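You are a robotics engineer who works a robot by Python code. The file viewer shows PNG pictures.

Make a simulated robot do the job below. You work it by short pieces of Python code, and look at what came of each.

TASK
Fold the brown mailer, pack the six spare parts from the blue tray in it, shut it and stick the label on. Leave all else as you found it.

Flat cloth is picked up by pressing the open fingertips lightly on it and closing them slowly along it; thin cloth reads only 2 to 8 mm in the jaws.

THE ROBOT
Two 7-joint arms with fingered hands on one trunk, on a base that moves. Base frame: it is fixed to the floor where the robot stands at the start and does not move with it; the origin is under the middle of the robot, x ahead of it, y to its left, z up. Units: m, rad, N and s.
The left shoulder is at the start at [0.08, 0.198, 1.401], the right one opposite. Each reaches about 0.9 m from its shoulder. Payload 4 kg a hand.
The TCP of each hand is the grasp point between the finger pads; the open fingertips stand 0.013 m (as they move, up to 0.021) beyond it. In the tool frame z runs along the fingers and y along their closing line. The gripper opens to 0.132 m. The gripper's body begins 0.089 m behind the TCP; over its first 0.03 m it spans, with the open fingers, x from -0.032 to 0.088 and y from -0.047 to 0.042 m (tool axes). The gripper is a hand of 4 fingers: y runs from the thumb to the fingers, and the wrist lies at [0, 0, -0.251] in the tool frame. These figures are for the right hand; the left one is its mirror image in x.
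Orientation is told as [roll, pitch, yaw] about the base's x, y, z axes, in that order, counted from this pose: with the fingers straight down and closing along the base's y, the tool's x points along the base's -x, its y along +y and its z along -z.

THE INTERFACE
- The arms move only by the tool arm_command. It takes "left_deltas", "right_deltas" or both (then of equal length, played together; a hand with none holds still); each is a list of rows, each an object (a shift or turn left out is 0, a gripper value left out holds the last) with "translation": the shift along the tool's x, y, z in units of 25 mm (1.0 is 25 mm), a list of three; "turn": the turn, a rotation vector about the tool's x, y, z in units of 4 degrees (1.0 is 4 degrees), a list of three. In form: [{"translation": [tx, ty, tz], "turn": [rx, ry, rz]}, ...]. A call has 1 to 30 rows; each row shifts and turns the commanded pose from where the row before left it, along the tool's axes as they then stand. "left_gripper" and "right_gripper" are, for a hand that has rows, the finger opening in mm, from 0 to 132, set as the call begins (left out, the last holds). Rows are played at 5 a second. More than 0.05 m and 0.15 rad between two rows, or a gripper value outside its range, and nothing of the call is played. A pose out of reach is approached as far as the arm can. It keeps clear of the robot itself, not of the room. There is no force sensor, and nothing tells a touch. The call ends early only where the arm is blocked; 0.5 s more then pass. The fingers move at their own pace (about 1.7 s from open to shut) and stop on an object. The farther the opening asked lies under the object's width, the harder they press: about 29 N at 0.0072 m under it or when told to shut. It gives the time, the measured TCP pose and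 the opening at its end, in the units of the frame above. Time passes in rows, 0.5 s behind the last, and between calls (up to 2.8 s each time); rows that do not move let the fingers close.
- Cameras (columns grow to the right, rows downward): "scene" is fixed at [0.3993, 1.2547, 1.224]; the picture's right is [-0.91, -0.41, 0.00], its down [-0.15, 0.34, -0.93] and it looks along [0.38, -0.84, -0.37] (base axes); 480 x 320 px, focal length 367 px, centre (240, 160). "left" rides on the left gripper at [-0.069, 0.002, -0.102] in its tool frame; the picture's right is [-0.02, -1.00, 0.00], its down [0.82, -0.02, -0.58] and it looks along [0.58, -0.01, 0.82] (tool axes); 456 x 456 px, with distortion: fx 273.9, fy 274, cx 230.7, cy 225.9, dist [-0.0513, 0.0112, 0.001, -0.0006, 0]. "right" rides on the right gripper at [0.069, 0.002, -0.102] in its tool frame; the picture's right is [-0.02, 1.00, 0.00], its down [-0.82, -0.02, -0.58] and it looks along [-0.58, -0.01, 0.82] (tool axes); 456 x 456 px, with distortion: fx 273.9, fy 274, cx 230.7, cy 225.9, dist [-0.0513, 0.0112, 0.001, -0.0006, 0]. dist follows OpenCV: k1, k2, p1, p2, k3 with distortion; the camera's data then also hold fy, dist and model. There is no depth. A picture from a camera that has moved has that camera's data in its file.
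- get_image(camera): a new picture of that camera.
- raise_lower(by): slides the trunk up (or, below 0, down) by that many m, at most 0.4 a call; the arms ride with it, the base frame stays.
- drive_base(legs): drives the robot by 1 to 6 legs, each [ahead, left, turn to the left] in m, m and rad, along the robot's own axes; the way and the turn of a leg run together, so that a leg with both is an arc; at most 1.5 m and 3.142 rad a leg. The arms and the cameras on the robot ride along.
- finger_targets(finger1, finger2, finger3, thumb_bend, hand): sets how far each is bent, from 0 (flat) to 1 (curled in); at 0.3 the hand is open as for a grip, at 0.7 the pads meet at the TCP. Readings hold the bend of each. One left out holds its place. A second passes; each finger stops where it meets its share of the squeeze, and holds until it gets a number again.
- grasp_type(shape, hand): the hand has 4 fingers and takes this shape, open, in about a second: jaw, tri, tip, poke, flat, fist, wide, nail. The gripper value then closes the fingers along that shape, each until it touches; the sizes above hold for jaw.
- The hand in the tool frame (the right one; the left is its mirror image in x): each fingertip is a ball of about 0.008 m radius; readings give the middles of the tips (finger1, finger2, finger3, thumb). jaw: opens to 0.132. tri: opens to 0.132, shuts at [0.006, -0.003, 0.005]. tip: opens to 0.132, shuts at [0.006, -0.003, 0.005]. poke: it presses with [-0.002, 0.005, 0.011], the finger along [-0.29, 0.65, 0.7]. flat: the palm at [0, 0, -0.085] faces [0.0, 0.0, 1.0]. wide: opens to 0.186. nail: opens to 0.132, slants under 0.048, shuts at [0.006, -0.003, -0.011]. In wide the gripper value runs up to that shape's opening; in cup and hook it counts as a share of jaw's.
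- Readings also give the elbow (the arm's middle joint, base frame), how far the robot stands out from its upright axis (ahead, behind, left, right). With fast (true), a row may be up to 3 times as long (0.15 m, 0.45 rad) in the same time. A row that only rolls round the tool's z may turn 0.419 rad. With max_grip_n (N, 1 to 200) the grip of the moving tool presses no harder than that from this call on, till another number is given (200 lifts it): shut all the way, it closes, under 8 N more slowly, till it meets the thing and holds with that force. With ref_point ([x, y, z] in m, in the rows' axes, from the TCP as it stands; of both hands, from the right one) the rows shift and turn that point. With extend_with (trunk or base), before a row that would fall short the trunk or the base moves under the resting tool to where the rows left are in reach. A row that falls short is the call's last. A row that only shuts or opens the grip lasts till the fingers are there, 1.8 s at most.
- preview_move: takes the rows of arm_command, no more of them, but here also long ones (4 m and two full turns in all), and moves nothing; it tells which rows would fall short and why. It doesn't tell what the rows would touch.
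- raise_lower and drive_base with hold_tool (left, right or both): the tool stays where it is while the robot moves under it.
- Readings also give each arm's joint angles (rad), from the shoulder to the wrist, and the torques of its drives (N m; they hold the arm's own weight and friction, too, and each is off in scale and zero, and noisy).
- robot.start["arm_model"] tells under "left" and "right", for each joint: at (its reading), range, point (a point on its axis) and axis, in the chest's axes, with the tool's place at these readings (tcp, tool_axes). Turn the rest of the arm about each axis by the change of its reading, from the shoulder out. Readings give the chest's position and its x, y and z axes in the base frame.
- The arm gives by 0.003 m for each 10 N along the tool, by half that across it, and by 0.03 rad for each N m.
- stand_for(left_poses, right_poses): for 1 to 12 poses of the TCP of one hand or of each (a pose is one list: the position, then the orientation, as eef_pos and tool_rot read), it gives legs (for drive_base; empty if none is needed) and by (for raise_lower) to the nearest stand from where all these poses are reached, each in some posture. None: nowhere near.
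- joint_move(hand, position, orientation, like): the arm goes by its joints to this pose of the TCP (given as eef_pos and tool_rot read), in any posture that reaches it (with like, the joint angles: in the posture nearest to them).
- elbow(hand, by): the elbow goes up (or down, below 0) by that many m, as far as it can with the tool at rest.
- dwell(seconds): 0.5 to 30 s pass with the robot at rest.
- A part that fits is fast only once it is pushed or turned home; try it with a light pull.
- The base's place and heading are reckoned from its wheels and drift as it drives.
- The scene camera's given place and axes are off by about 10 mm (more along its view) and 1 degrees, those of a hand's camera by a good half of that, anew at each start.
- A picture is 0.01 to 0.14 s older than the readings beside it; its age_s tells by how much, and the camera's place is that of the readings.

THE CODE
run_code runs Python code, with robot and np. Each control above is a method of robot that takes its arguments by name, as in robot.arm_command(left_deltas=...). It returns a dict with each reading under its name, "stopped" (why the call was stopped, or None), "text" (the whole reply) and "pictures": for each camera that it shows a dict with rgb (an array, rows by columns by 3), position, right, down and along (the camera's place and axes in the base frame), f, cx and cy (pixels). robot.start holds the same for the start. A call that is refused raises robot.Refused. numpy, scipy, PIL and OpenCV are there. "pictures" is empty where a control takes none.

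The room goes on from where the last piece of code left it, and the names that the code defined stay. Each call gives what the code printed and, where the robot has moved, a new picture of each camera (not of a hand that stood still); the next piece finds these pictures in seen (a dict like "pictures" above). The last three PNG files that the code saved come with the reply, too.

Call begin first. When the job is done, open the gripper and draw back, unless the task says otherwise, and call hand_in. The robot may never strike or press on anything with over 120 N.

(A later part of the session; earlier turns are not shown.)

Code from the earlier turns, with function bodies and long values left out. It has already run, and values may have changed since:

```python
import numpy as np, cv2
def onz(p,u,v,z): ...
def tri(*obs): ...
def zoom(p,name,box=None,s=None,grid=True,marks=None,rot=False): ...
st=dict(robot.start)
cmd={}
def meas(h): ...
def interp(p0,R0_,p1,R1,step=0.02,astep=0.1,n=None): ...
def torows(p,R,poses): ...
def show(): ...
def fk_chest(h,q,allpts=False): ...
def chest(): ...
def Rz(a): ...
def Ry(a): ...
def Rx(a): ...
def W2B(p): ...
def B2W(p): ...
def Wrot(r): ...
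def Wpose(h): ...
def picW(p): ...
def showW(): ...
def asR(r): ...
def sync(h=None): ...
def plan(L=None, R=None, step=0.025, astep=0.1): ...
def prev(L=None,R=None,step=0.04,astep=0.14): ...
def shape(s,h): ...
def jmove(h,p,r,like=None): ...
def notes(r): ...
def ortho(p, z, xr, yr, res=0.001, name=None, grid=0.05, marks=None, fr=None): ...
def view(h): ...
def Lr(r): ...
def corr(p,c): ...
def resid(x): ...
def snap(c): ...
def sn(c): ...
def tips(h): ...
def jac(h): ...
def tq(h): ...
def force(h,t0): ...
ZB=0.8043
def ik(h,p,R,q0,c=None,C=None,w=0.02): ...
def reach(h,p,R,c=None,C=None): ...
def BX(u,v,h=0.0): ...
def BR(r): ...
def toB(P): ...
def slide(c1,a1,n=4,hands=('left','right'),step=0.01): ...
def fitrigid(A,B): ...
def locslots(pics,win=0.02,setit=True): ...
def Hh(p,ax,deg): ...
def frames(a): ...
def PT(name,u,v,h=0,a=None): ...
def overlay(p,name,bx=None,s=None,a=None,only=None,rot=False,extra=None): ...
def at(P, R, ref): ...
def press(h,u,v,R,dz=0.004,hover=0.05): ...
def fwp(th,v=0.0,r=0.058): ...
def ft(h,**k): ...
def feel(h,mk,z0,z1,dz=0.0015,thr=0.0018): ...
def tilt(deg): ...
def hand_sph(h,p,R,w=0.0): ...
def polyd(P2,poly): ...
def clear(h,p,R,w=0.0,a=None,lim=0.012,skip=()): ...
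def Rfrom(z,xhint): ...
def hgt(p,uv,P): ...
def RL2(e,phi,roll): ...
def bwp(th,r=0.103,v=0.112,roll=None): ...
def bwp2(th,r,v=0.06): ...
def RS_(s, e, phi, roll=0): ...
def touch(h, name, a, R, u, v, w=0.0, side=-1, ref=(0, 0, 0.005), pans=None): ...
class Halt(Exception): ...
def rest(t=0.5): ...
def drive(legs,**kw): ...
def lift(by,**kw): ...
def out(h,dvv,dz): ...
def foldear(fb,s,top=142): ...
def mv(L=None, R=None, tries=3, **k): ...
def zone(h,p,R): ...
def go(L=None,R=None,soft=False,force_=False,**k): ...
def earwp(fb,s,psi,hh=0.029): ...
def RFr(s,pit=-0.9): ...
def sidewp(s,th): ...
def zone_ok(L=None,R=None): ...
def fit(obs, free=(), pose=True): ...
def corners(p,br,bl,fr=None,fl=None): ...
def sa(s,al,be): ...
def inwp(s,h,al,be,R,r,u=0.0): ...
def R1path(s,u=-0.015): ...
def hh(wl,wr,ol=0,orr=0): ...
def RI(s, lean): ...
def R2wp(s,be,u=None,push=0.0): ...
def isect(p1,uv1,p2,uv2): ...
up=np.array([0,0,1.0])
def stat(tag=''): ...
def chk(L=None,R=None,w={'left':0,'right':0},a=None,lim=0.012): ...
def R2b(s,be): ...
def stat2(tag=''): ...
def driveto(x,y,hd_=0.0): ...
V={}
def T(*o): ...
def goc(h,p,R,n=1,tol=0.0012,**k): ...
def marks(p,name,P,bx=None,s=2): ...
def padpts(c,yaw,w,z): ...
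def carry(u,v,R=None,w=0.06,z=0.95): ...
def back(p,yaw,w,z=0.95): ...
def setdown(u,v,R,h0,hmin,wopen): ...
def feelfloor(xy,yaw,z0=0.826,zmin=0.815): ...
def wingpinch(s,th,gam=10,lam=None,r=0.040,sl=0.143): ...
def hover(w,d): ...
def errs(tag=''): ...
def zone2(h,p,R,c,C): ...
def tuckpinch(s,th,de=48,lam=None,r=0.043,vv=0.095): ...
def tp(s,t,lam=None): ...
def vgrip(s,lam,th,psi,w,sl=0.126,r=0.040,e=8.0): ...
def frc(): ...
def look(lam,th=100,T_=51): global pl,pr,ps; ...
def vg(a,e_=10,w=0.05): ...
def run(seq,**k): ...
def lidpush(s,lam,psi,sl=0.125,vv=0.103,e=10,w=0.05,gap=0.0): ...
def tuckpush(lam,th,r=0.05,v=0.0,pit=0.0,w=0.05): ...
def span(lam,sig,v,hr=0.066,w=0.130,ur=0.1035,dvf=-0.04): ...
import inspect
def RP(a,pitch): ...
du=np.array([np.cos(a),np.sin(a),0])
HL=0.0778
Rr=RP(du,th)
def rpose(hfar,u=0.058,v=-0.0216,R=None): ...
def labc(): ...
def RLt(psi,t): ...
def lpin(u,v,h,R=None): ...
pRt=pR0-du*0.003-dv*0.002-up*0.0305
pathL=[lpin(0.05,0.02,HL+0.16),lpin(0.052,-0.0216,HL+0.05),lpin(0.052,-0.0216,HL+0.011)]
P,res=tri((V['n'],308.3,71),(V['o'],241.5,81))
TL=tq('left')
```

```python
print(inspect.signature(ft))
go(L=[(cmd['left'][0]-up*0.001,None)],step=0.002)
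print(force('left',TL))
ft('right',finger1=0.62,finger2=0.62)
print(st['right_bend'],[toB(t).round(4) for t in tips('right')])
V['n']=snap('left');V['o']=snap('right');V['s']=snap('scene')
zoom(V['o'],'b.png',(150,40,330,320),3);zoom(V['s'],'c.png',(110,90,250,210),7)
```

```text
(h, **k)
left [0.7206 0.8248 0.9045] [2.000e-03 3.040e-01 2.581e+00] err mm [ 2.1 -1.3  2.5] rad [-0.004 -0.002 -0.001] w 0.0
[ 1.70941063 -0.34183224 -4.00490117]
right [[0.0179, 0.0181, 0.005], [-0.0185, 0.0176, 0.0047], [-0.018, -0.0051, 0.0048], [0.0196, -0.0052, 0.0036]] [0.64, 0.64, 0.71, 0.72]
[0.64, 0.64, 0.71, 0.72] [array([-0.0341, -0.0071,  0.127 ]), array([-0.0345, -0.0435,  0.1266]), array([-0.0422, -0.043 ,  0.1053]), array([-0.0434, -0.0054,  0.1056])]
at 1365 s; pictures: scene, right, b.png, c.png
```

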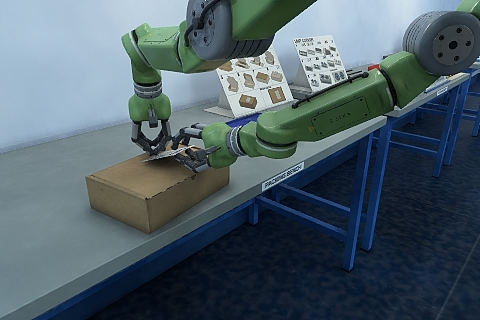

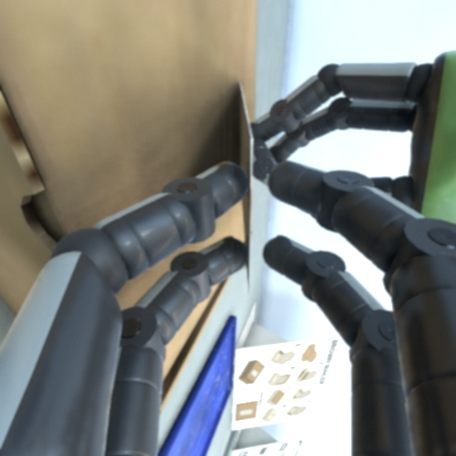

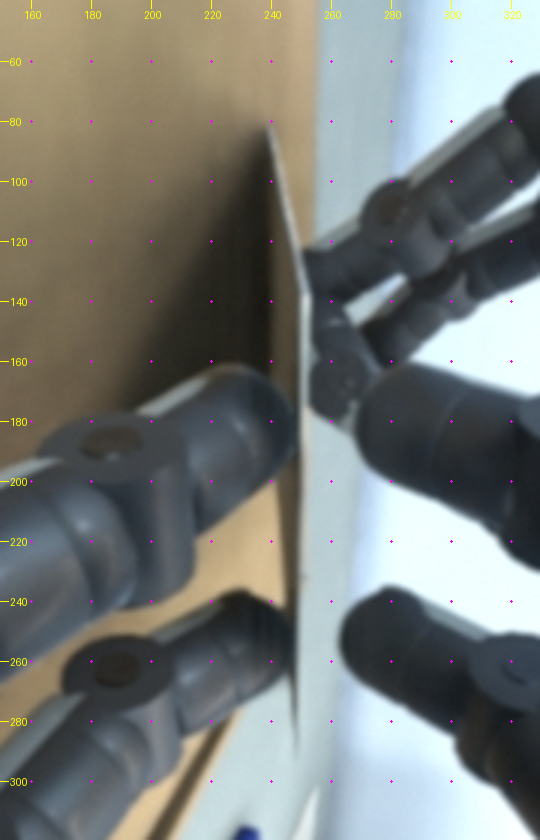

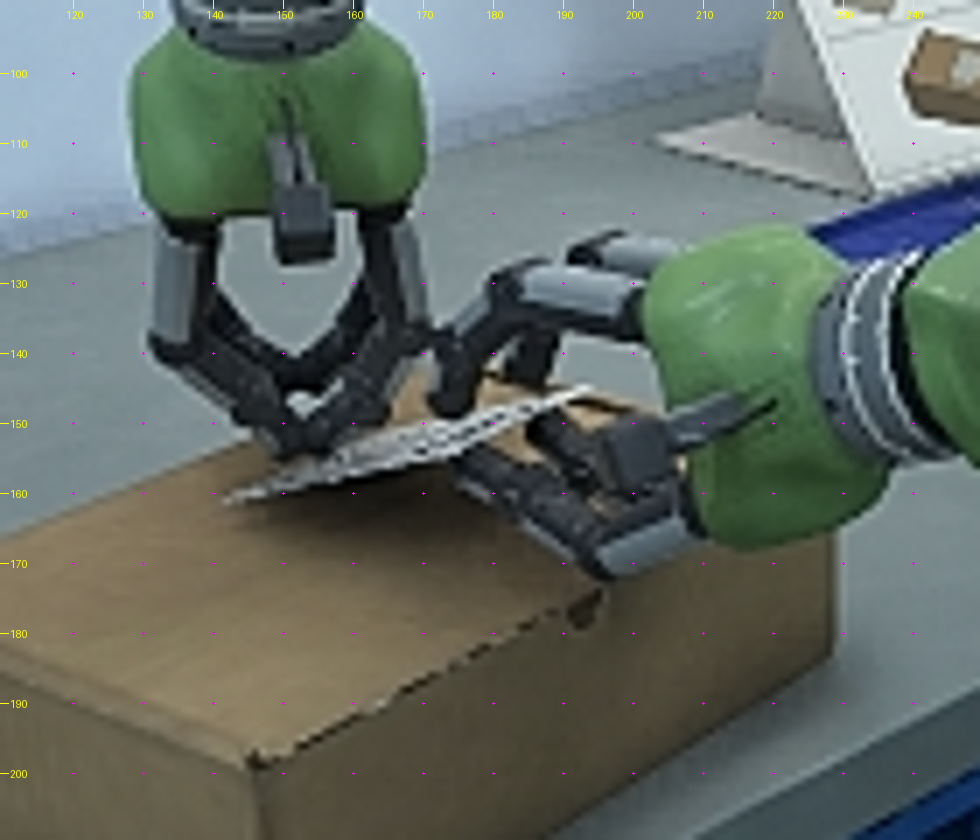

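```python
go(R=[(cmd['right'][0]-Rr[:,2]*0.012,None)],step=0.003)
V['o1']=snap('right')
go(R=[(cmd['right'][0]-Rr[:,2]*0.028,None)],step=0.004)
print(force('left',TL))
V['n']=snap('left');V['o']=snap('right');V['s']=snap('scene')
zoom(V['o1'],'a.png',(150,40,330,320),3);zoom(V['n'],'b.png',None,2);zoom(V['s'],'c.png',(110,90,250,210),7)
```

```text
right [0.5997 0.815  0.9203] [ 1.219e+00 -1.000e-03 -1.430e+00] err mm [ 0.1 -0.6 -0.3] rad [-0.001  0.003  0.001] w 0.009
right [0.5733 0.8111 0.9279] [ 1.219 -0.004 -1.429] err mm [-0.3 -0.8 -2.3] rad [-0.004  0.002  0.002] w 0.011
[ 0.87971335 -0.22972281 -0.22875524]
at 1368 s; pictures: scene, right, a.png, b.png, c.png
```

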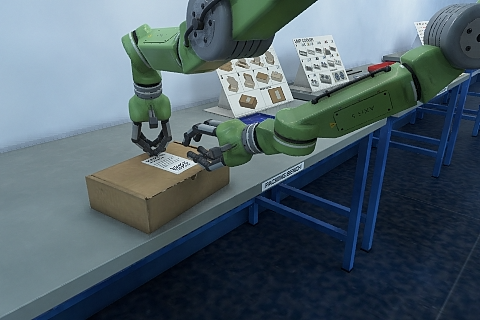

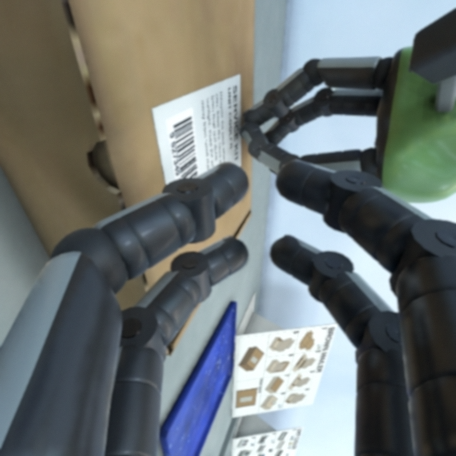

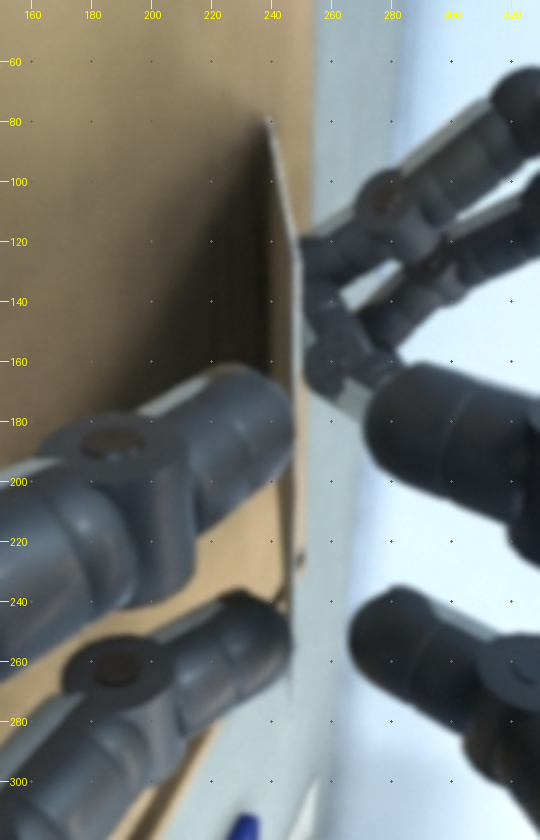

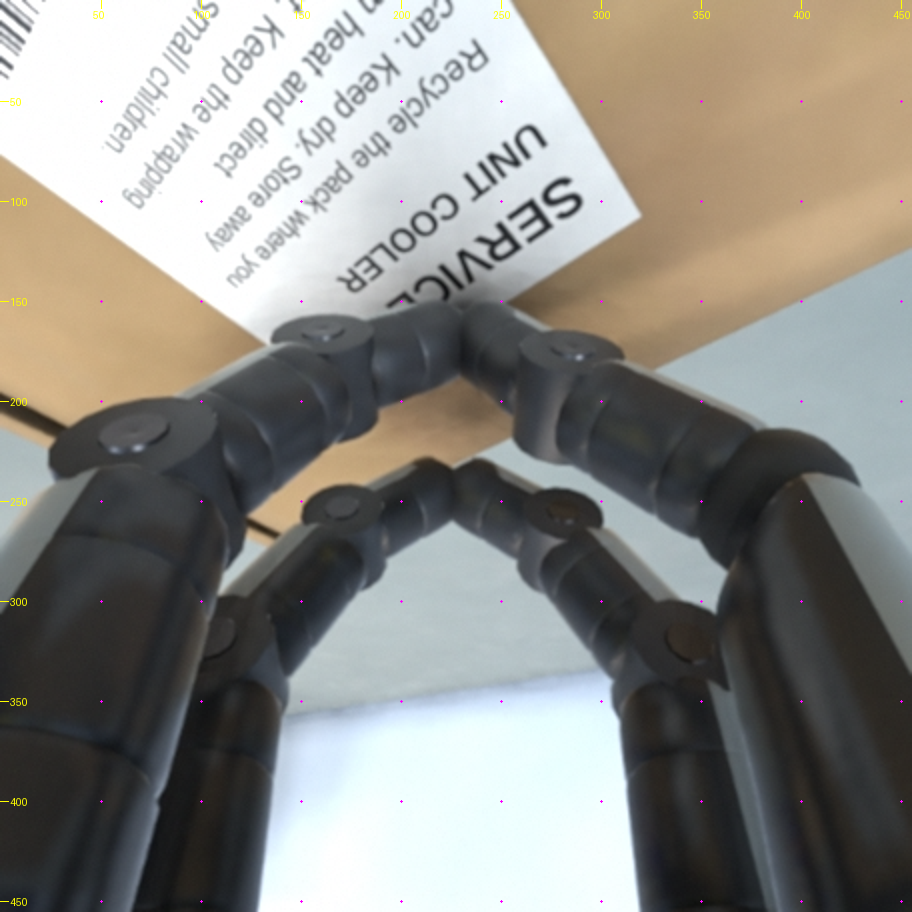

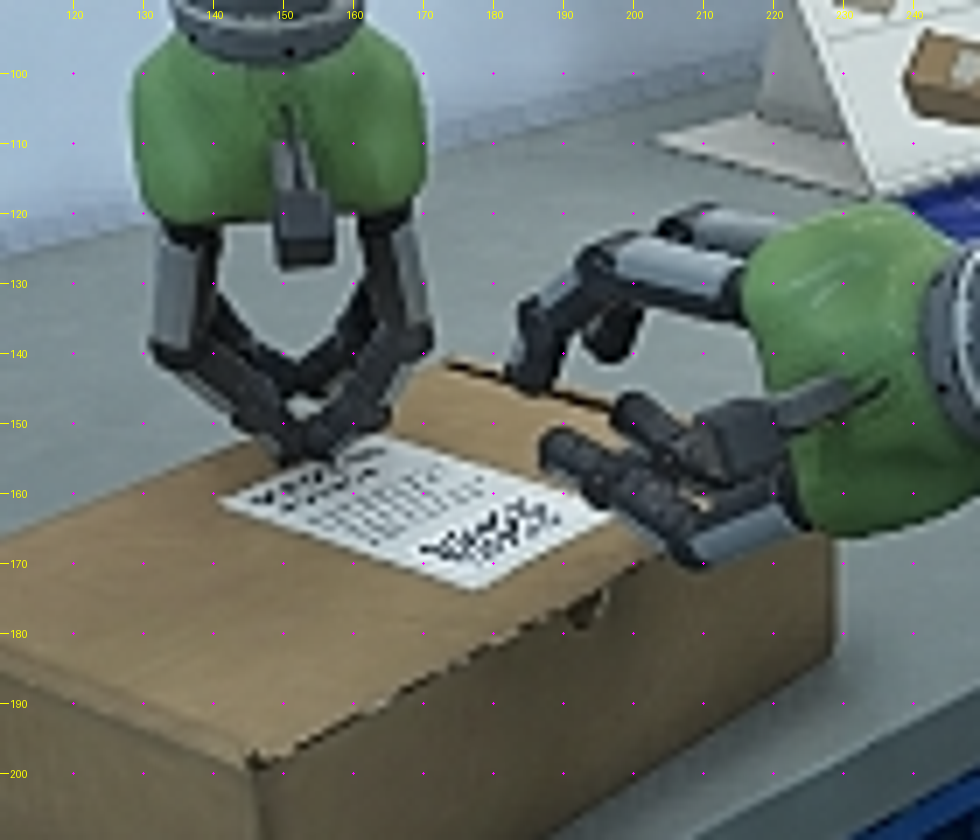

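```python
print('FL',toB(onz(V['n'],320.3,107.5,ZB+HL)),'NL',toB(tri((V['o'],152.5,107.5),(V['s'],176.8,174.2))[0]),toB(onz(V['o'],152.5,107.5,ZB+0.0765)))
p0=cmd['right'][0]
pathR=[(p0+up*0.05,Rr),(np.array([0.62,0.56,1.02]),RP([1,0.1],0.3))]
print(prev(R=pathR),zone_ok(None,pathR));chk(R=pathR,w={'left':0,'right':10})
```

```text
FL [0.05552859 0.01843198 0.0778    ] NL [-0.03922978  0.00856359  0.05854357] [-0.06541222  0.01452097  0.0765    ]
right hand would fall short: row 9 (row 9: the arm would meet the robot's body; short by 0.015 m and 0.0 rad; another posture of the arm reaches the last pose; with extend_with the robot looks for a place from which the rows are in reach)
zone right [-0.078 -0.122  0.191] 0.271 -0.4 0.34
False False
n 22 {('right', 'F'): ('tip', 1, 0), ('right', 'lid'): ('tip', 8, 1), ('right', 'T'): ('tip', 8, 0), 'hh': (33, 'cam', 'tip', 0)}
at 1368 s; pictures: scene
```

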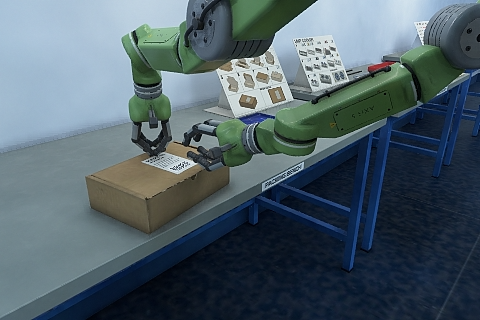

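```python
pathR=[(p0+up*0.05+du*0.01,Rr),(np.array([0.66,0.70,1.0]),RP([1,0.2],0.25)),(np.array([0.71,0.56,1.01]),RP([1,0.15],0.15))]
ok=prev(R=pathR) and zone_ok(None,pathR);chk(R=pathR,w={'left':0,'right':10})
if ok: go(R=pathR,step=0.02,astep=0.06)
showW()
```

```text
every row is in reach
n 24 {('right', 'F'): ('tip', -4, 1), ('right', 'lid'): ('tip', 3, 1), ('right', 'T'): ('tip', 3, 1), 'hh': (21, 'wrist', 'tip', 5)}
right [0.7094 0.5595 1.0089] [ 1.422  0.    -1.418] err mm [-0.6 -0.5 -1.1] rad [ 0.    -0.001  0.004] w 0.0111
left [0.7188 0.824  0.9019] [2.000e-03 3.030e-01 2.581e+00] w 0.0 q [-0.195, 0.679, 0.169, 0.656, 0.531, -1.447, -1.541]
right [0.7094 0.5595 1.0089] [ 1.422  0.    -1.418] w 0.0111 q [0.157, -0.305, 0.829, 0.908, 1.618, -0.36, -1.484]
base [0.03  0.779] -0.011 chest z 1.4146 t 1372.4
at 1372 s; pictures: scene, right
```

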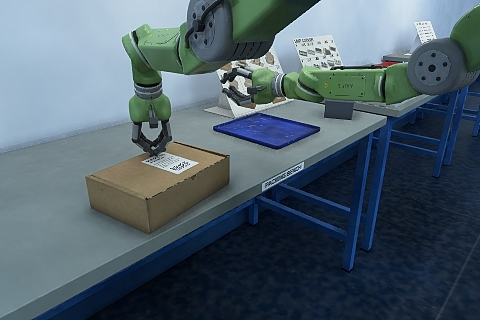

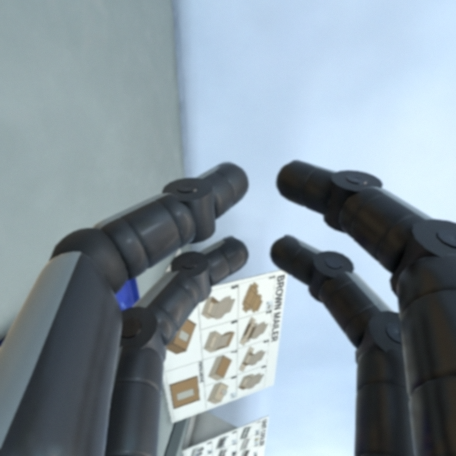

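```python
RLv=RLt(0.0,0.1)
pathL=[(cmd['left'][0]+up*0.04,None),(BX(-0.09,-0.02,0.22),RLv)]
print(prev(L=pathL),zone_ok(pathL,None))
go(L=pathL[:1],step=0.01);go(L=pathL[1:],step=0.025,astep=0.1,lg=132);rest(1.0)
V['t']=snap('left');overlay(V['t'],'a.png',None,2,only=['L','R','lid'])
zoom(V['t'],'b.png',(130,70,330,270),5)
```

```text
every row is in reach
True True
left [0.7176 0.8231 0.9427] [2.000e-03 3.030e-01 2.581e+00] err mm [-0.9 -3.   0.7] rad [-0.003 -0.002 -0.001] w 0.0
left [0.5638 0.8121 1.024 ] [ 3.000e-03  1.060e-01 -3.005e+00] err mm [-1.8 -2.7 -0.3] rad [-0.002 -0.006 -0.003] w 0.1314
at 1377 s; pictures: scene, left, a.png, b.png
```

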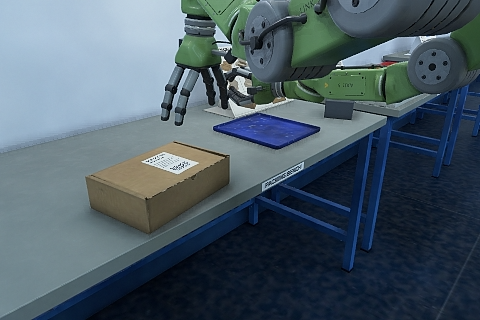

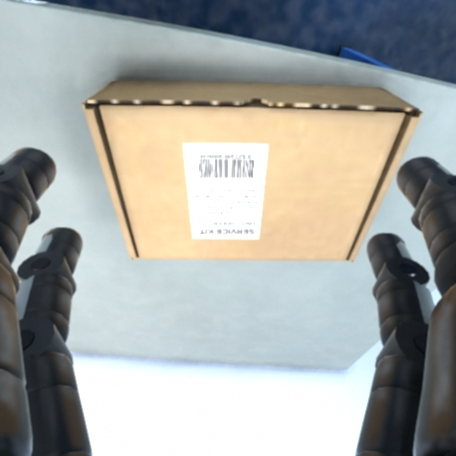

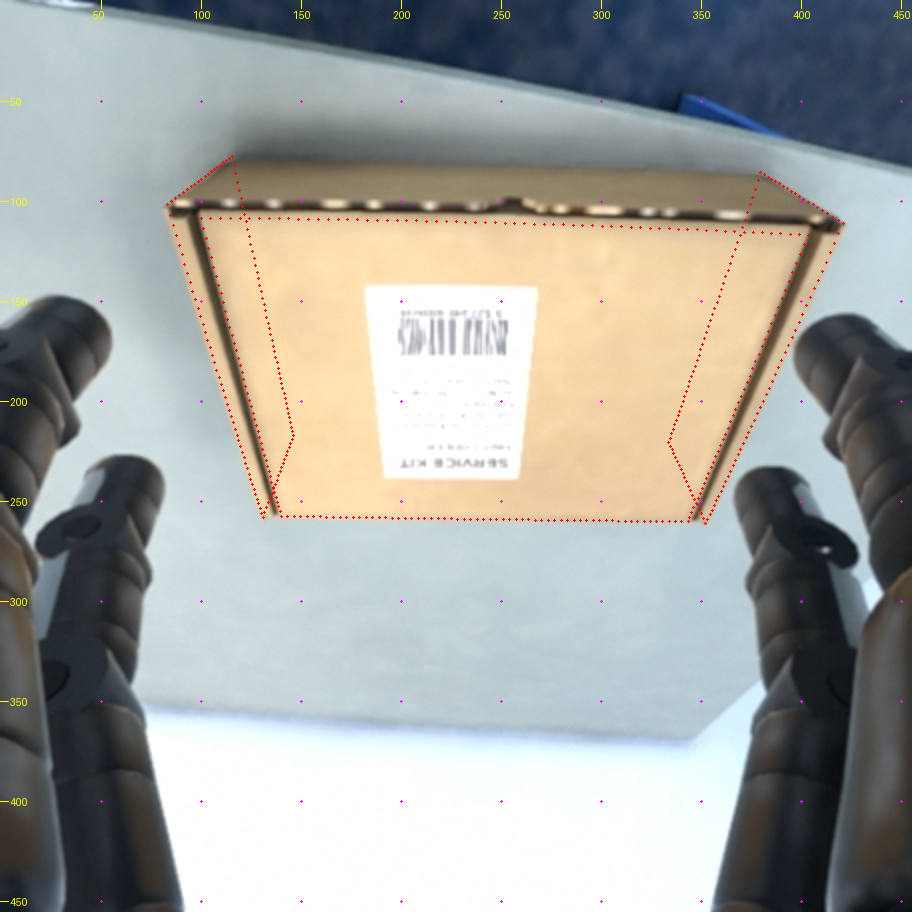

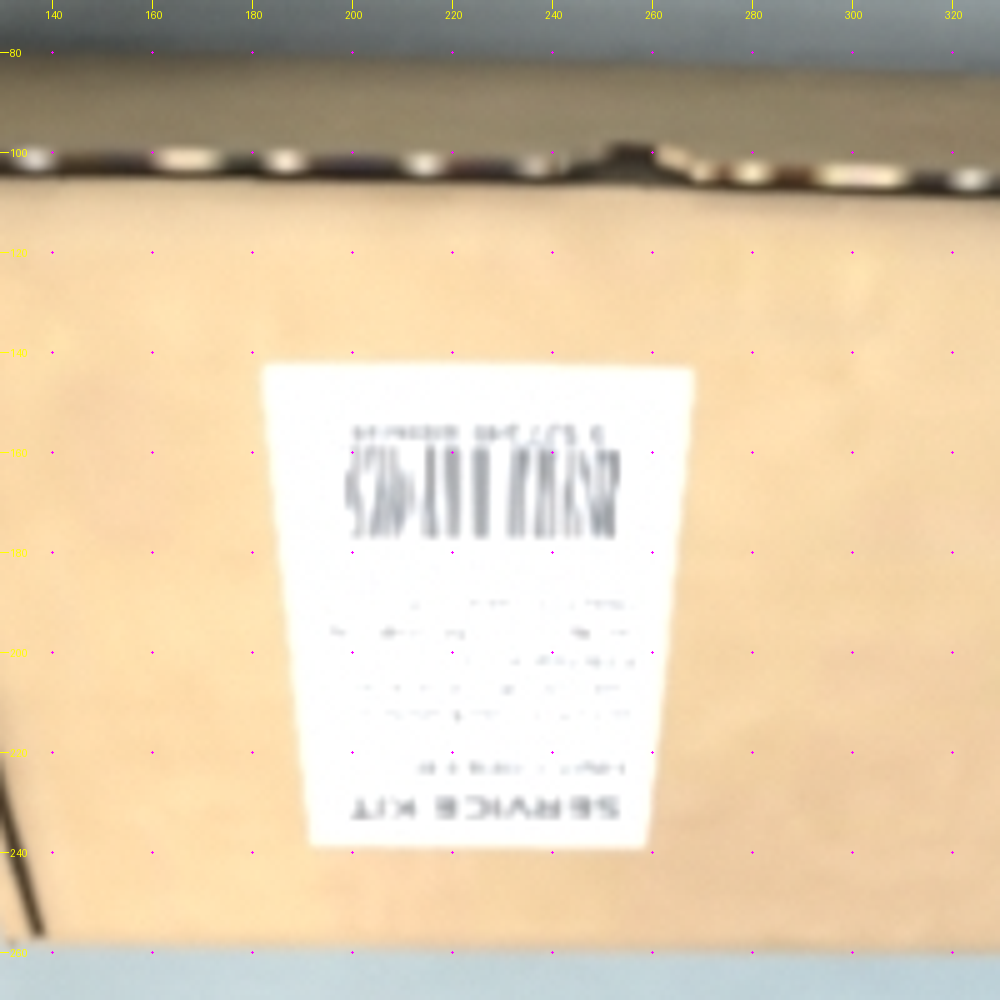

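```python
t=V['t']
LC0=np.array([toB(onz(t,u,v,ZB+h)) for u,v,h in ((182,142.3,0.0765),(268.5,143.3,0.0765),(259,239.3,0.0775),(191.3,238.6,0.0775))]);print(LC0.round(4),LC0.mean(0).round(4))
RLq=RLt(0.3,0.22)
def press(u,v,F=9,dmax=0.008,hold=1.0,R=None,h0=None):
    R=RLq if R is None else R
    h0=(0.0768+u*0.009+0.008) if h0 is None else h0
    go(L=[lpin(u,v,h0+0.012,R)],step=0.02,quiet=True)
    e=Wpose('left')[0]-lpin(u,v,h0+0.012,R)[0]
    go(L=[(cmd['left'][0]-e*np.array([.8,.8,0])-up*0.008,None)],step=0.004,quiet=True)
    T=tq('left');z0=cmd['left'][0][2];log=[]
    for i in range(14):
        go(L=[(cmd['left'][0]-up*(0.003 if i==0 else 0.0015),None)],step=0.002,quiet=True)
        f=force('left',T);hh_=toB(Wpose('left')[0]+Wpose('left')[1]@np.array([-0.018,0,0.005]))
        log.append((round(float((z0-cmd['left'][0][2]-0.004)*1000),1),round(float((h0-hh_[2])*1000),1),round(float(-f[2]),1)))
        if -f[2]>=F or z0-cmd['left'][0][2]-0.004>=dmax: break
    rest(hold);print((u,v),hh_.round(4),log,force('left',T).round(1))
    V['p']=snap('scene');V['pl']=snap('left')
    go(L=[(cmd['left'][0]+up*(z0-cmd['left'][0][2]+0.010),None)],step=0.004,quiet=True)
uc,vc=LC0.mean(0)[:2]
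go(L=[(None,None)],lg=0,max_grip_n=25,quiet=True)
pathL=[lpin(uc,vc,HL+0.06,RLq)]
print(prev(L=pathL+[lpin(uc+0.045,vc-0.025,HL+0.003,RLq),lpin(uc-0.045,vc+0.025,HL+0.003,RLq)]),zone_ok(pathL,None))
go(L=pathL,step=0.025)
press(uc,vc)
zoom(V['p'],'a.png',(80,100,250,240),6);zoom(snap('scene'),'b.png',(80,100,250,240),6)
```

```text
[[-0.0582 -0.0623  0.0765]
 [-0.059   0.0146  0.0765]
 [ 0.0585  0.0169  0.0775]
 [ 0.059  -0.0619  0.0775]] [ 0.0001 -0.0232  0.077 ]
every row is in reach
True True
left [0.6714 0.8188 0.9514] [2.000e-03 2.230e-01 2.982e+00] err mm [-0.1 -2.8  0.5] rad [-0.002 -0.003  0.   ] w 0.0
(np.float64(8.530958436031404e-05), np.float64(-0.02317601321515024)) [-0.0012 -0.0233  0.0835] [(-1.0, -0.7, -1.6), (0.5, -2.2, -0.2), (2.0, 1.0, 1.2), (3.5, 1.1, 5.4), (5.0, 1.2, 6.0), (6.5, 1.3, 10.1)] [ 1.2 -1.4 -9.3]
at 1391 s; pictures: scene, left, a.png, b.png
```

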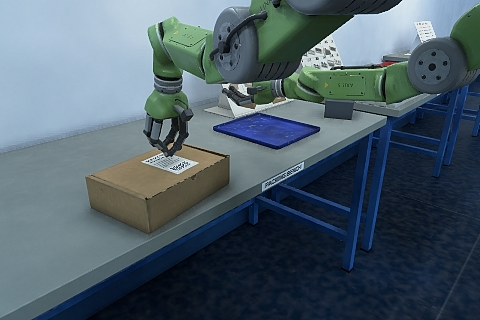

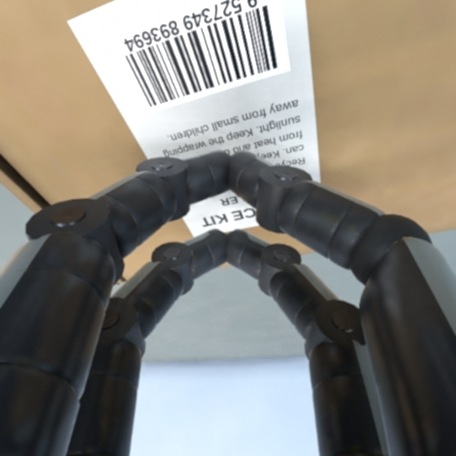

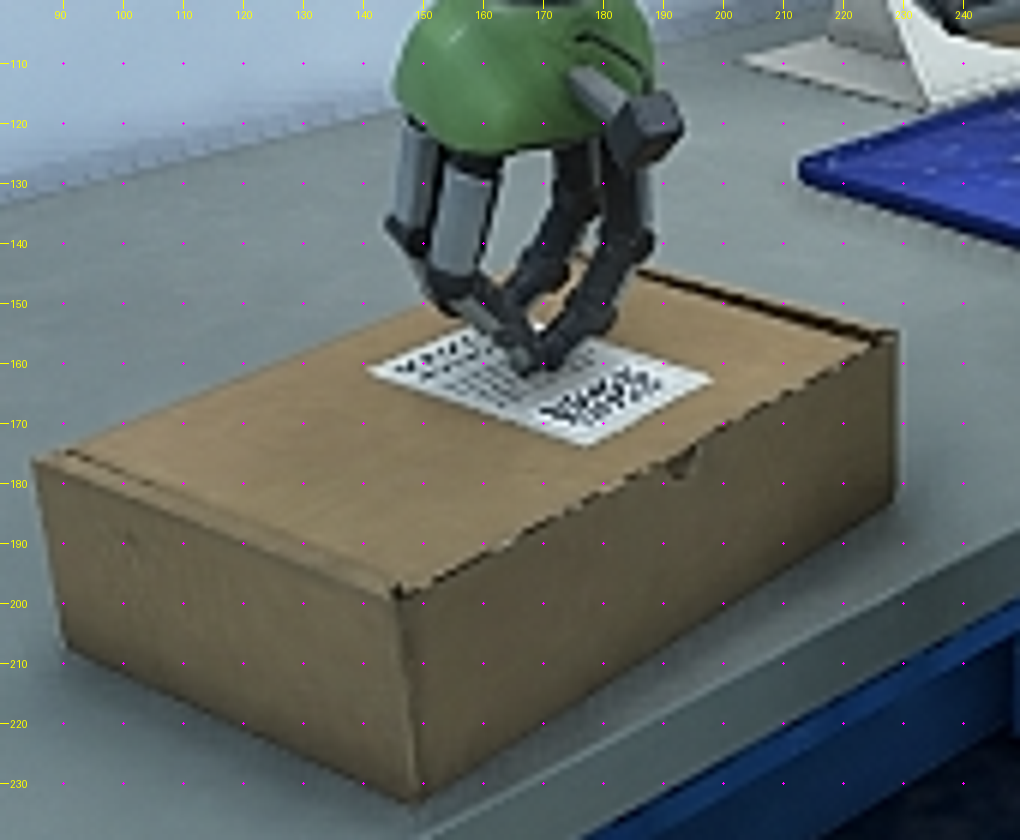

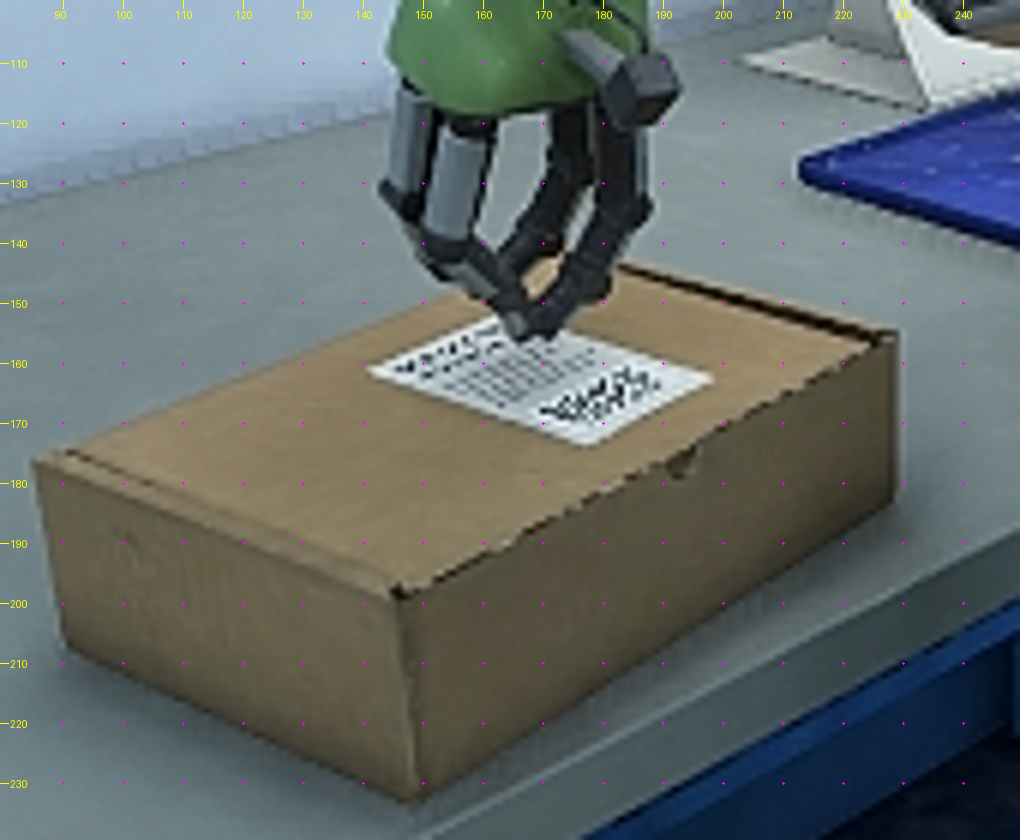

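```python
for a_,b_ in ((0.043,0.0),(0.045,0.024),(0.045,-0.024),(0.0,-0.024),(0.0,0.024)):
    press(round(uc+a_,4),round(vc+b_,4),F=8,dmax=0.007,hold=0.6)
zoom(V['p'],'a.png',(80,100,250,240),6)
```

```text
(np.float64(0.0431), np.float64(-0.0232)) [ 0.044  -0.0256  0.0851] [(-1.0, -2.4, 0.6), (0.5, -0.3, 2.7), (2.0, -0.2, 4.8), (3.5, -0.1, 7.3), (5.0, 0.0, 8.9)] [ 1.7 -0.7 -8.5]
(np.float64(0.0451), np.float64(0.0008)) [ 0.0449 -0.0003  0.085 ] [(-1.0, -1.0, -0.6), (0.5, -0.1, 3.7), (2.0, -0.1, 4.4), (3.5, 0.1, 7.3), (5.0, 0.2, 8.8)] [ 3.5  1.2 -9.2]
(np.float64(0.0451), np.float64(-0.0472)) [ 0.0466 -0.0475  0.0839] [(-1.0, -1.6, -0.7), (0.5, 0.9, 1.4), (2.0, 1.0, 3.6), (3.5, 1.1, 5.7), (5.0, 1.2, 7.2), (6.5, 1.3, 8.6)] [ 2.2 -1.1 -9.2]
(np.float64(0.0001), np.float64(-0.0472)) [ 0.0006 -0.0481  0.0845] [(-1.0, 0.5, 0.2), (0.5, 1.0, 5.1), (2.0, 0.3, 8.8)] [ 3.4 -1.9 -8.2]
(np.float64(0.0001), np.float64(0.0008)) [0.0019 0.0004 0.0836] [(-1.0, -1.0, 0.3), (0.5, 1.0, 3.0), (2.0, 1.1, 5.8), (3.5, 1.2, 8.3)] [ 5.  -0.3 -8.5]
at 1424 s; pictures: scene, left, a.png
```

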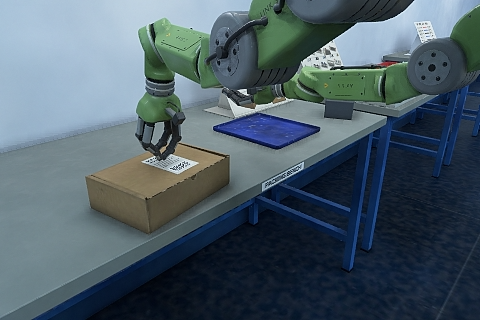

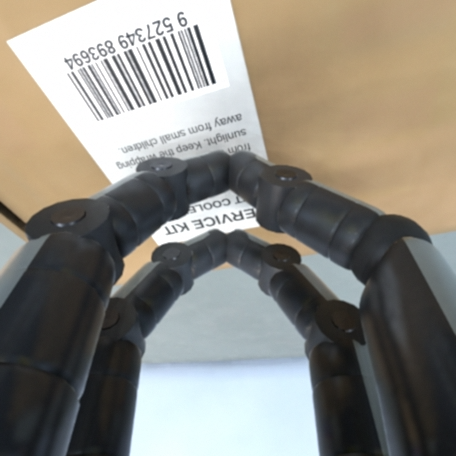

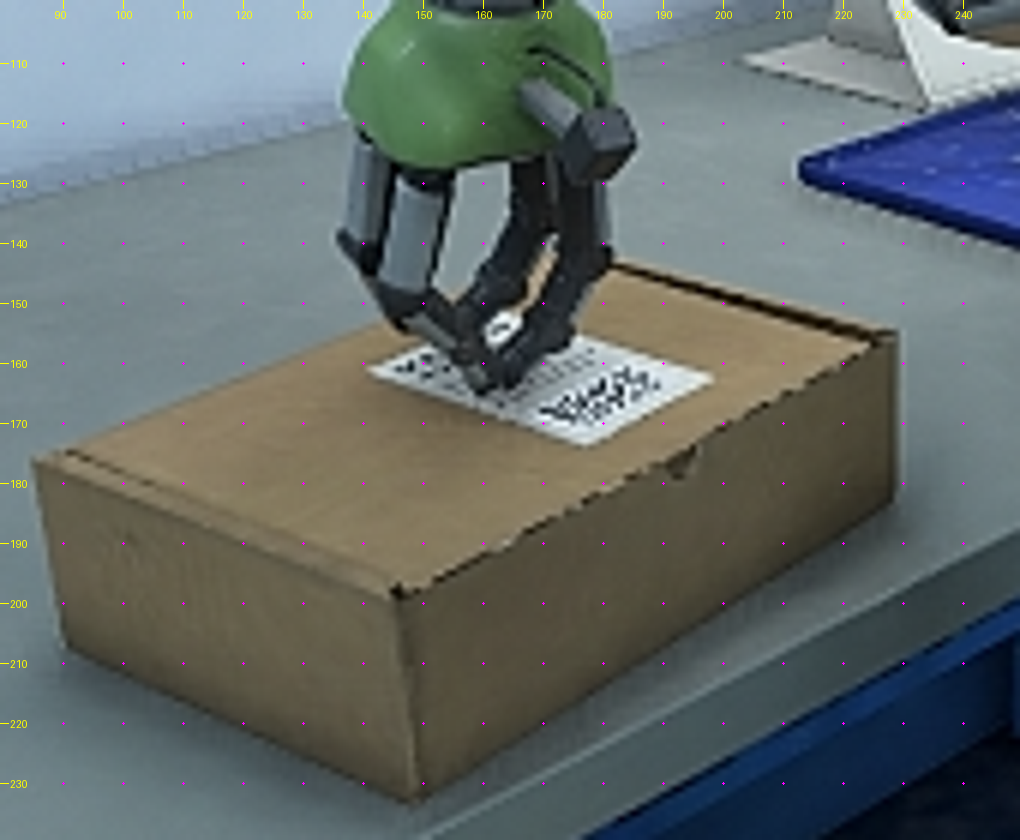

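```python
for a_,b_ in ((-0.045,0.024),(-0.043,0.0),(-0.045,-0.024)):
    press(round(uc+a_,4),round(vc+b_,4),F=7,dmax=0.006,hold=0.6)
zoom(V['p'],'a.png',(80,100,250,240),6);zoom(snap('scene'),'b.png',(80,100,250,240),6)
```

```text
(np.float64(-0.0449), np.float64(0.0008)) [-0.0436  0.001   0.0838] [(-1.0, 1.5, 2.3), (0.5, 0.4, 3.8), (2.0, 0.5, 6.9), (3.5, 0.6, 8.5)] [ 4.2 -0.7 -7.6]
(np.float64(-0.0429), np.float64(-0.0232)) [-0.0421 -0.0252  0.0833] [(-1.0, 1.0, 1.0), (0.5, 1.5, 0.7), (2.0, 1.0, 4.8), (3.5, 1.2, 9.3)] [ 3.3 -3.1 -9.3]
(np.float64(-0.0449), np.float64(-0.0472)) [-0.0433 -0.0486  0.0826] [(-1.0, 1.5, 1.5), (0.5, 1.8, 1.2), (2.0, 2.0, 4.2), (3.5, 1.6, 4.7), (5.0, 1.8, 9.6)] [ 2.4 -1.2 -8.8]
at 1442 s; pictures: scene, left, a.png, b.png
```

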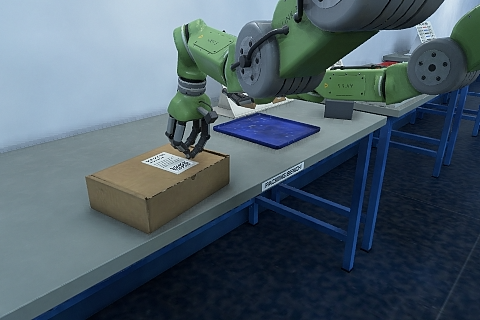

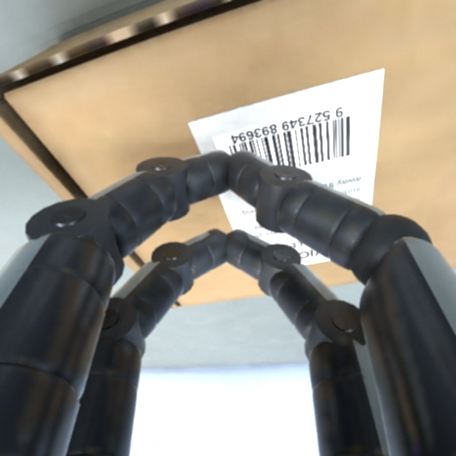

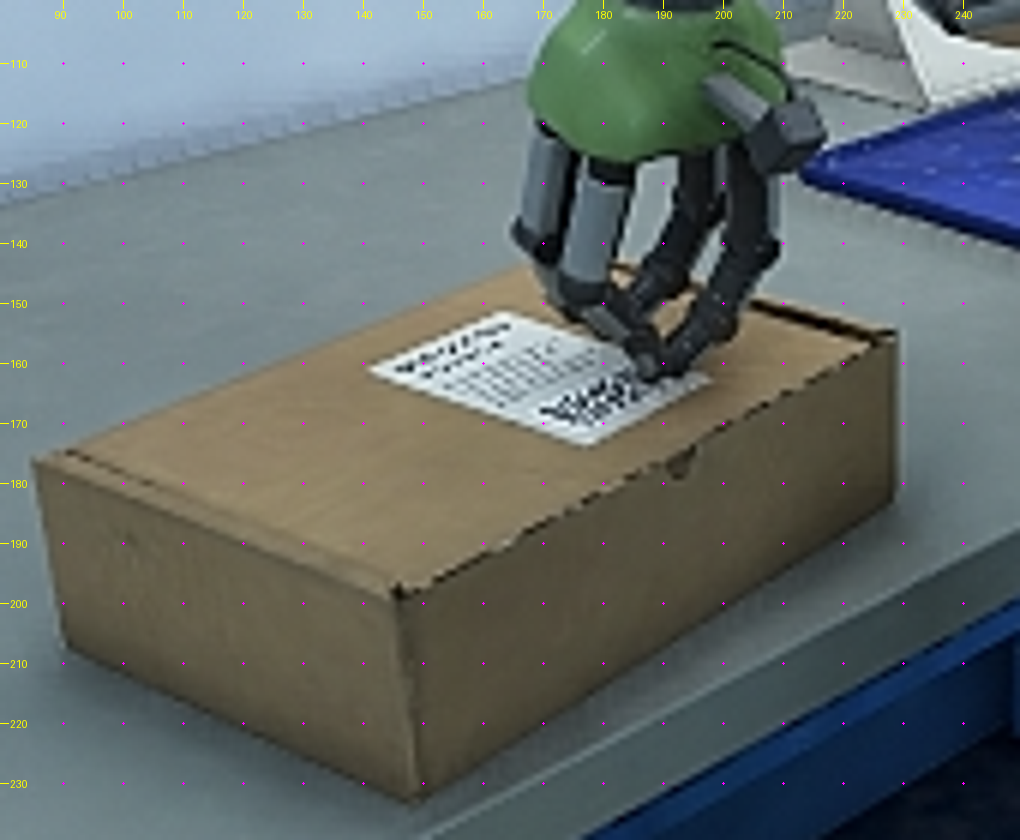

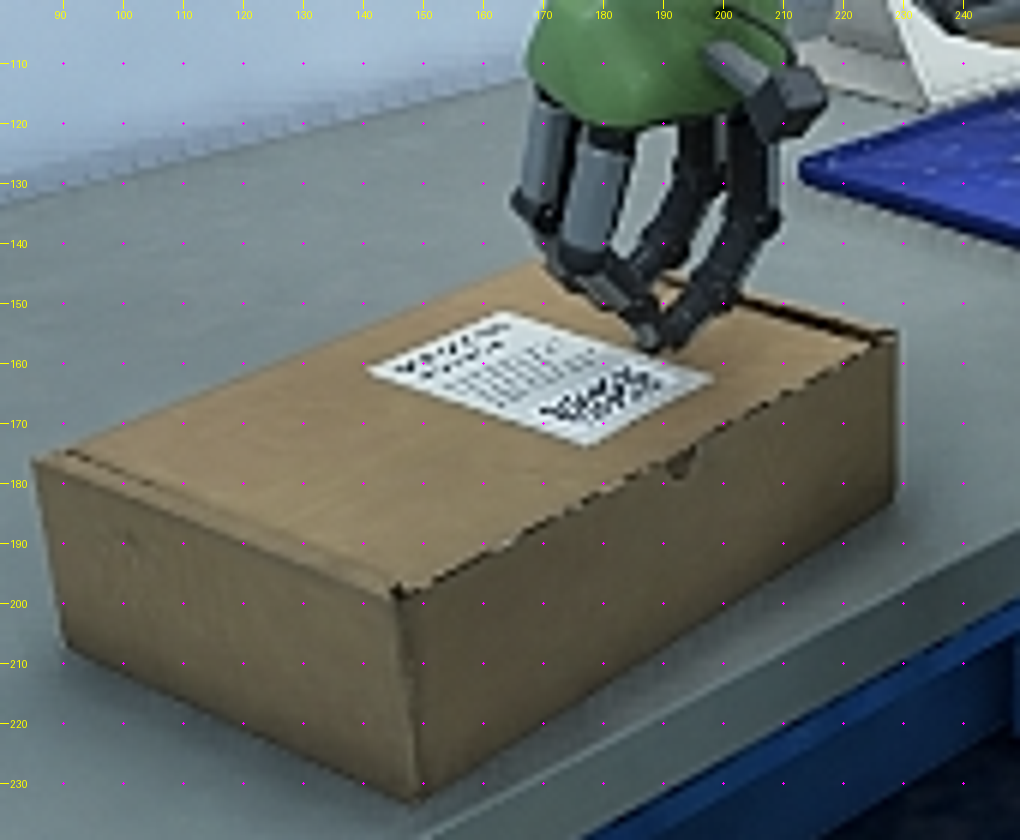

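```python
press(round(uc,4),round(vc,4),F=13,dmax=0.0095,hold=2.0)
# light rub along +u
h0=0.0768+0.008
go(L=[lpin(uc-0.02,vc,h0+0.008,RLq)],step=0.01,quiet=True);T=tq('left')
V['r0']=snap('scene')
for i in range(8):
    go(L=[(cmd['left'][0]-up*(0.006 if i==0 else 0.001),None)],step=0.002,quiet=True)
    f=force('left',T);print(f.round(1),toB(tips('left')[0]).round(4))
    if -f[2]>=2.5: break
for i in range(2):
    go(L=[(cmd['left'][0]+du*0.006,None)],step=0.002,quiet=True)
    print('rub',force('left',T).round(1),toB(tips('left')[0]).round(4))
go(L=[(cmd['left'][0]+up*0.03,None)],step=0.005,quiet=True)
V['r1']=snap('scene')
zoom(V['r0'],'a.png',(80,100,250,240),6);zoom(V['r1'],'b.png',(80,100,250,240),6)
```

```text
(np.float64(0.0001), np.float64(-0.0232)) [ 0.0013 -0.0242  0.0835] [(-1.0, -0.2, 2.6), (0.5, -0.1, 4.9), (2.0, 0.1, 7.8), (3.5, 1.2, 10.1), (5.0, 1.2, 11.0), (6.5, 1.3, 15.3)] [  2.9  -0.2 -12.9]
[-4.6 -0.4  3.3] [-0.0178 -0.0272  0.0848]
[-1.9  0.2 -0.1] [-0.0192 -0.0288  0.0847]
[ 1.7 -0.3 -5.2] [-0.0191 -0.0289  0.0845]
rub [ 1.1 -0.2 -3.6] [-0.0125 -0.0283  0.084 ]
rub [ 2.8 -0.2 -5.4] [-0.0067 -0.0282  0.0849]
at 1457 s; pictures: scene, left, a.png, b.png
```

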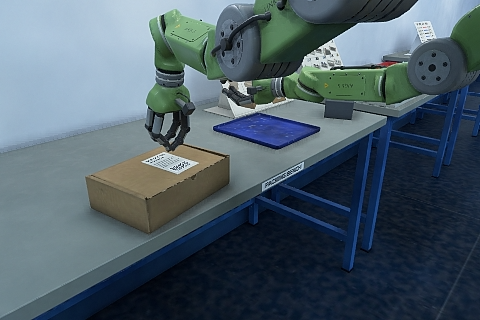

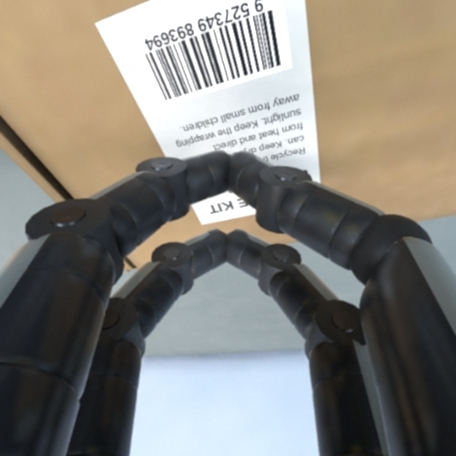

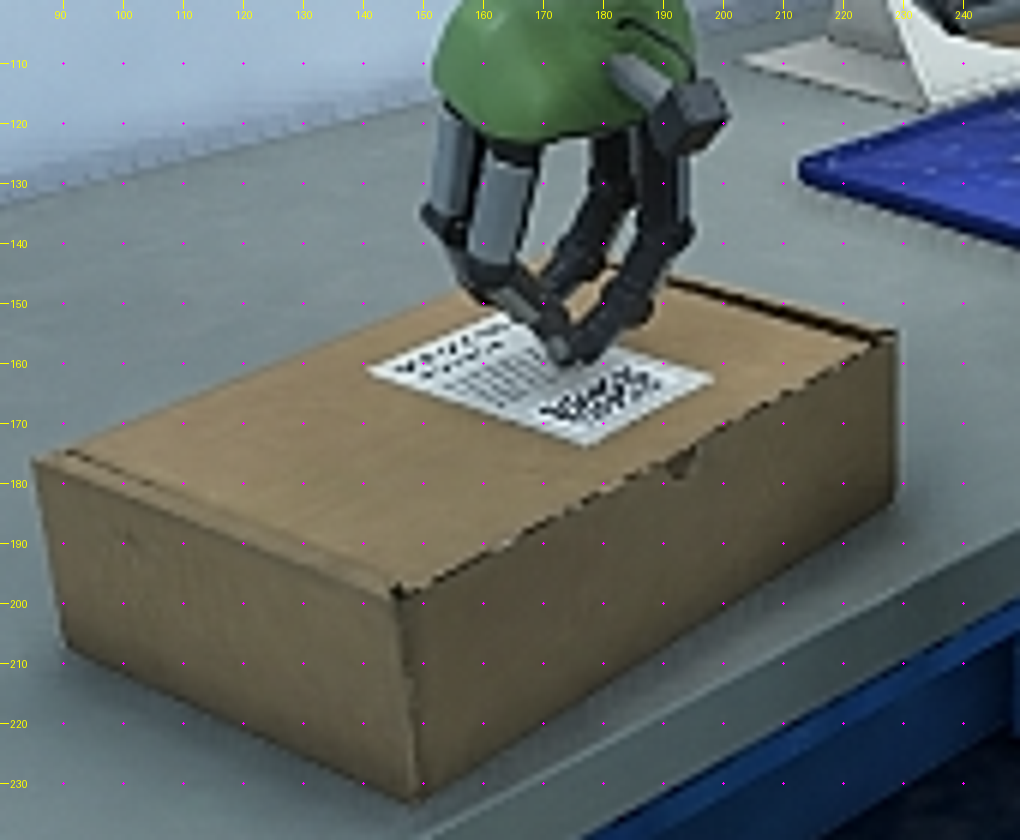

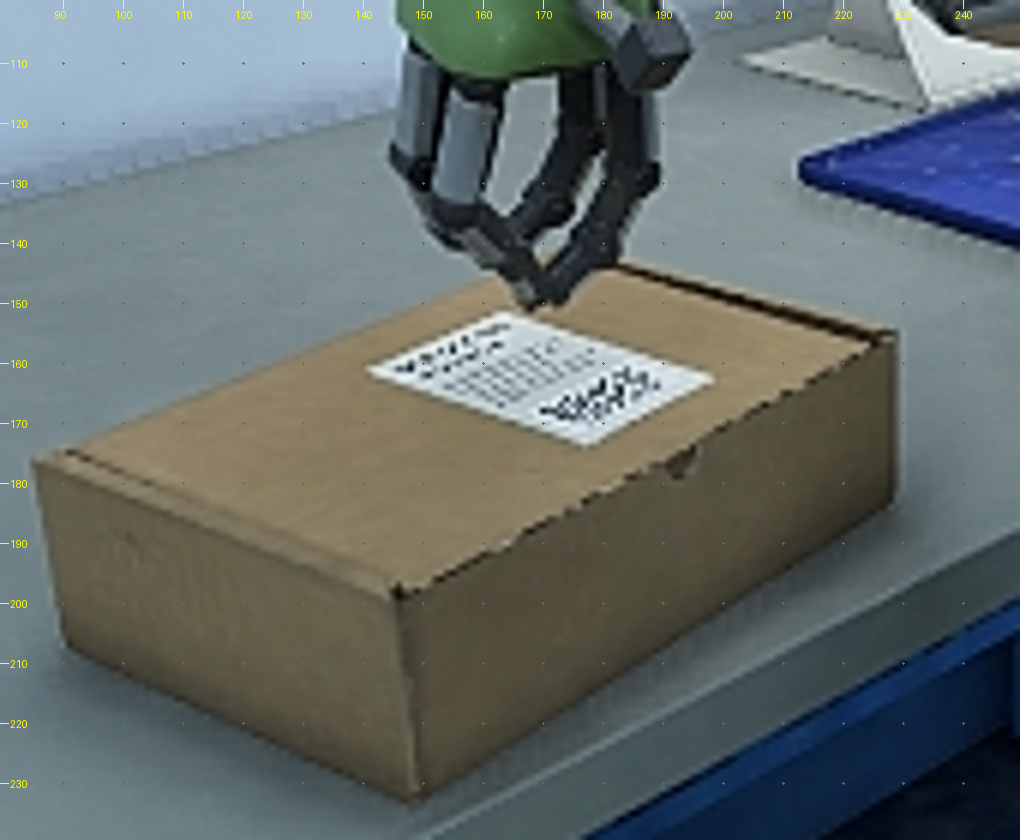

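```python
pathL=[(BX(-0.02,-0.02,0.19),RLq),(BX(-0.09,-0.02,0.22),RLv)]
print(prev(L=pathL),zone_ok(pathL,None))
go(L=pathL,step=0.025,astep=0.1)
go(L=[(None,None)],R=[(None,None)],lg=132,rg=132,quiet=True);rest(2.0)
V['z']=snap('left');overlay(V['z'],'a.png',None,2,only=['L','R','lid'],extra=np.array([BX(*c) for c in LC0]))
showW()
pathL=[(BX(-0.10,0.10,0.27),RLv)]
print(prev(L=pathL),zone_ok(pathL,None))
```

```text
every row is in reach
True True
left [0.5697 0.8138 1.0246] [ 2.000e-03  1.090e-01 -3.005e+00] err mm [ 4.1 -1.   0.3] rad [-0.001 -0.009 -0.003] w 0.0
left [0.5697 0.8139 1.0243] [ 2.000e-03  1.070e-01 -3.005e+00] w 0.1312 q [-0.356, 0.028, 1.011, 0.929, 0.846, -2.384, -0.192]
right [0.7101 0.56   1.0087] [ 1.421 -0.002 -1.42 ] w 0.132 q [0.155, -0.318, 0.862, 0.885, 1.616, -0.358, -1.484]
base [0.03  0.779] -0.011 chest z 1.411 t 1463.0
every row is in reach
True True
at 1463 s; pictures: scene, right, left, a.png
```

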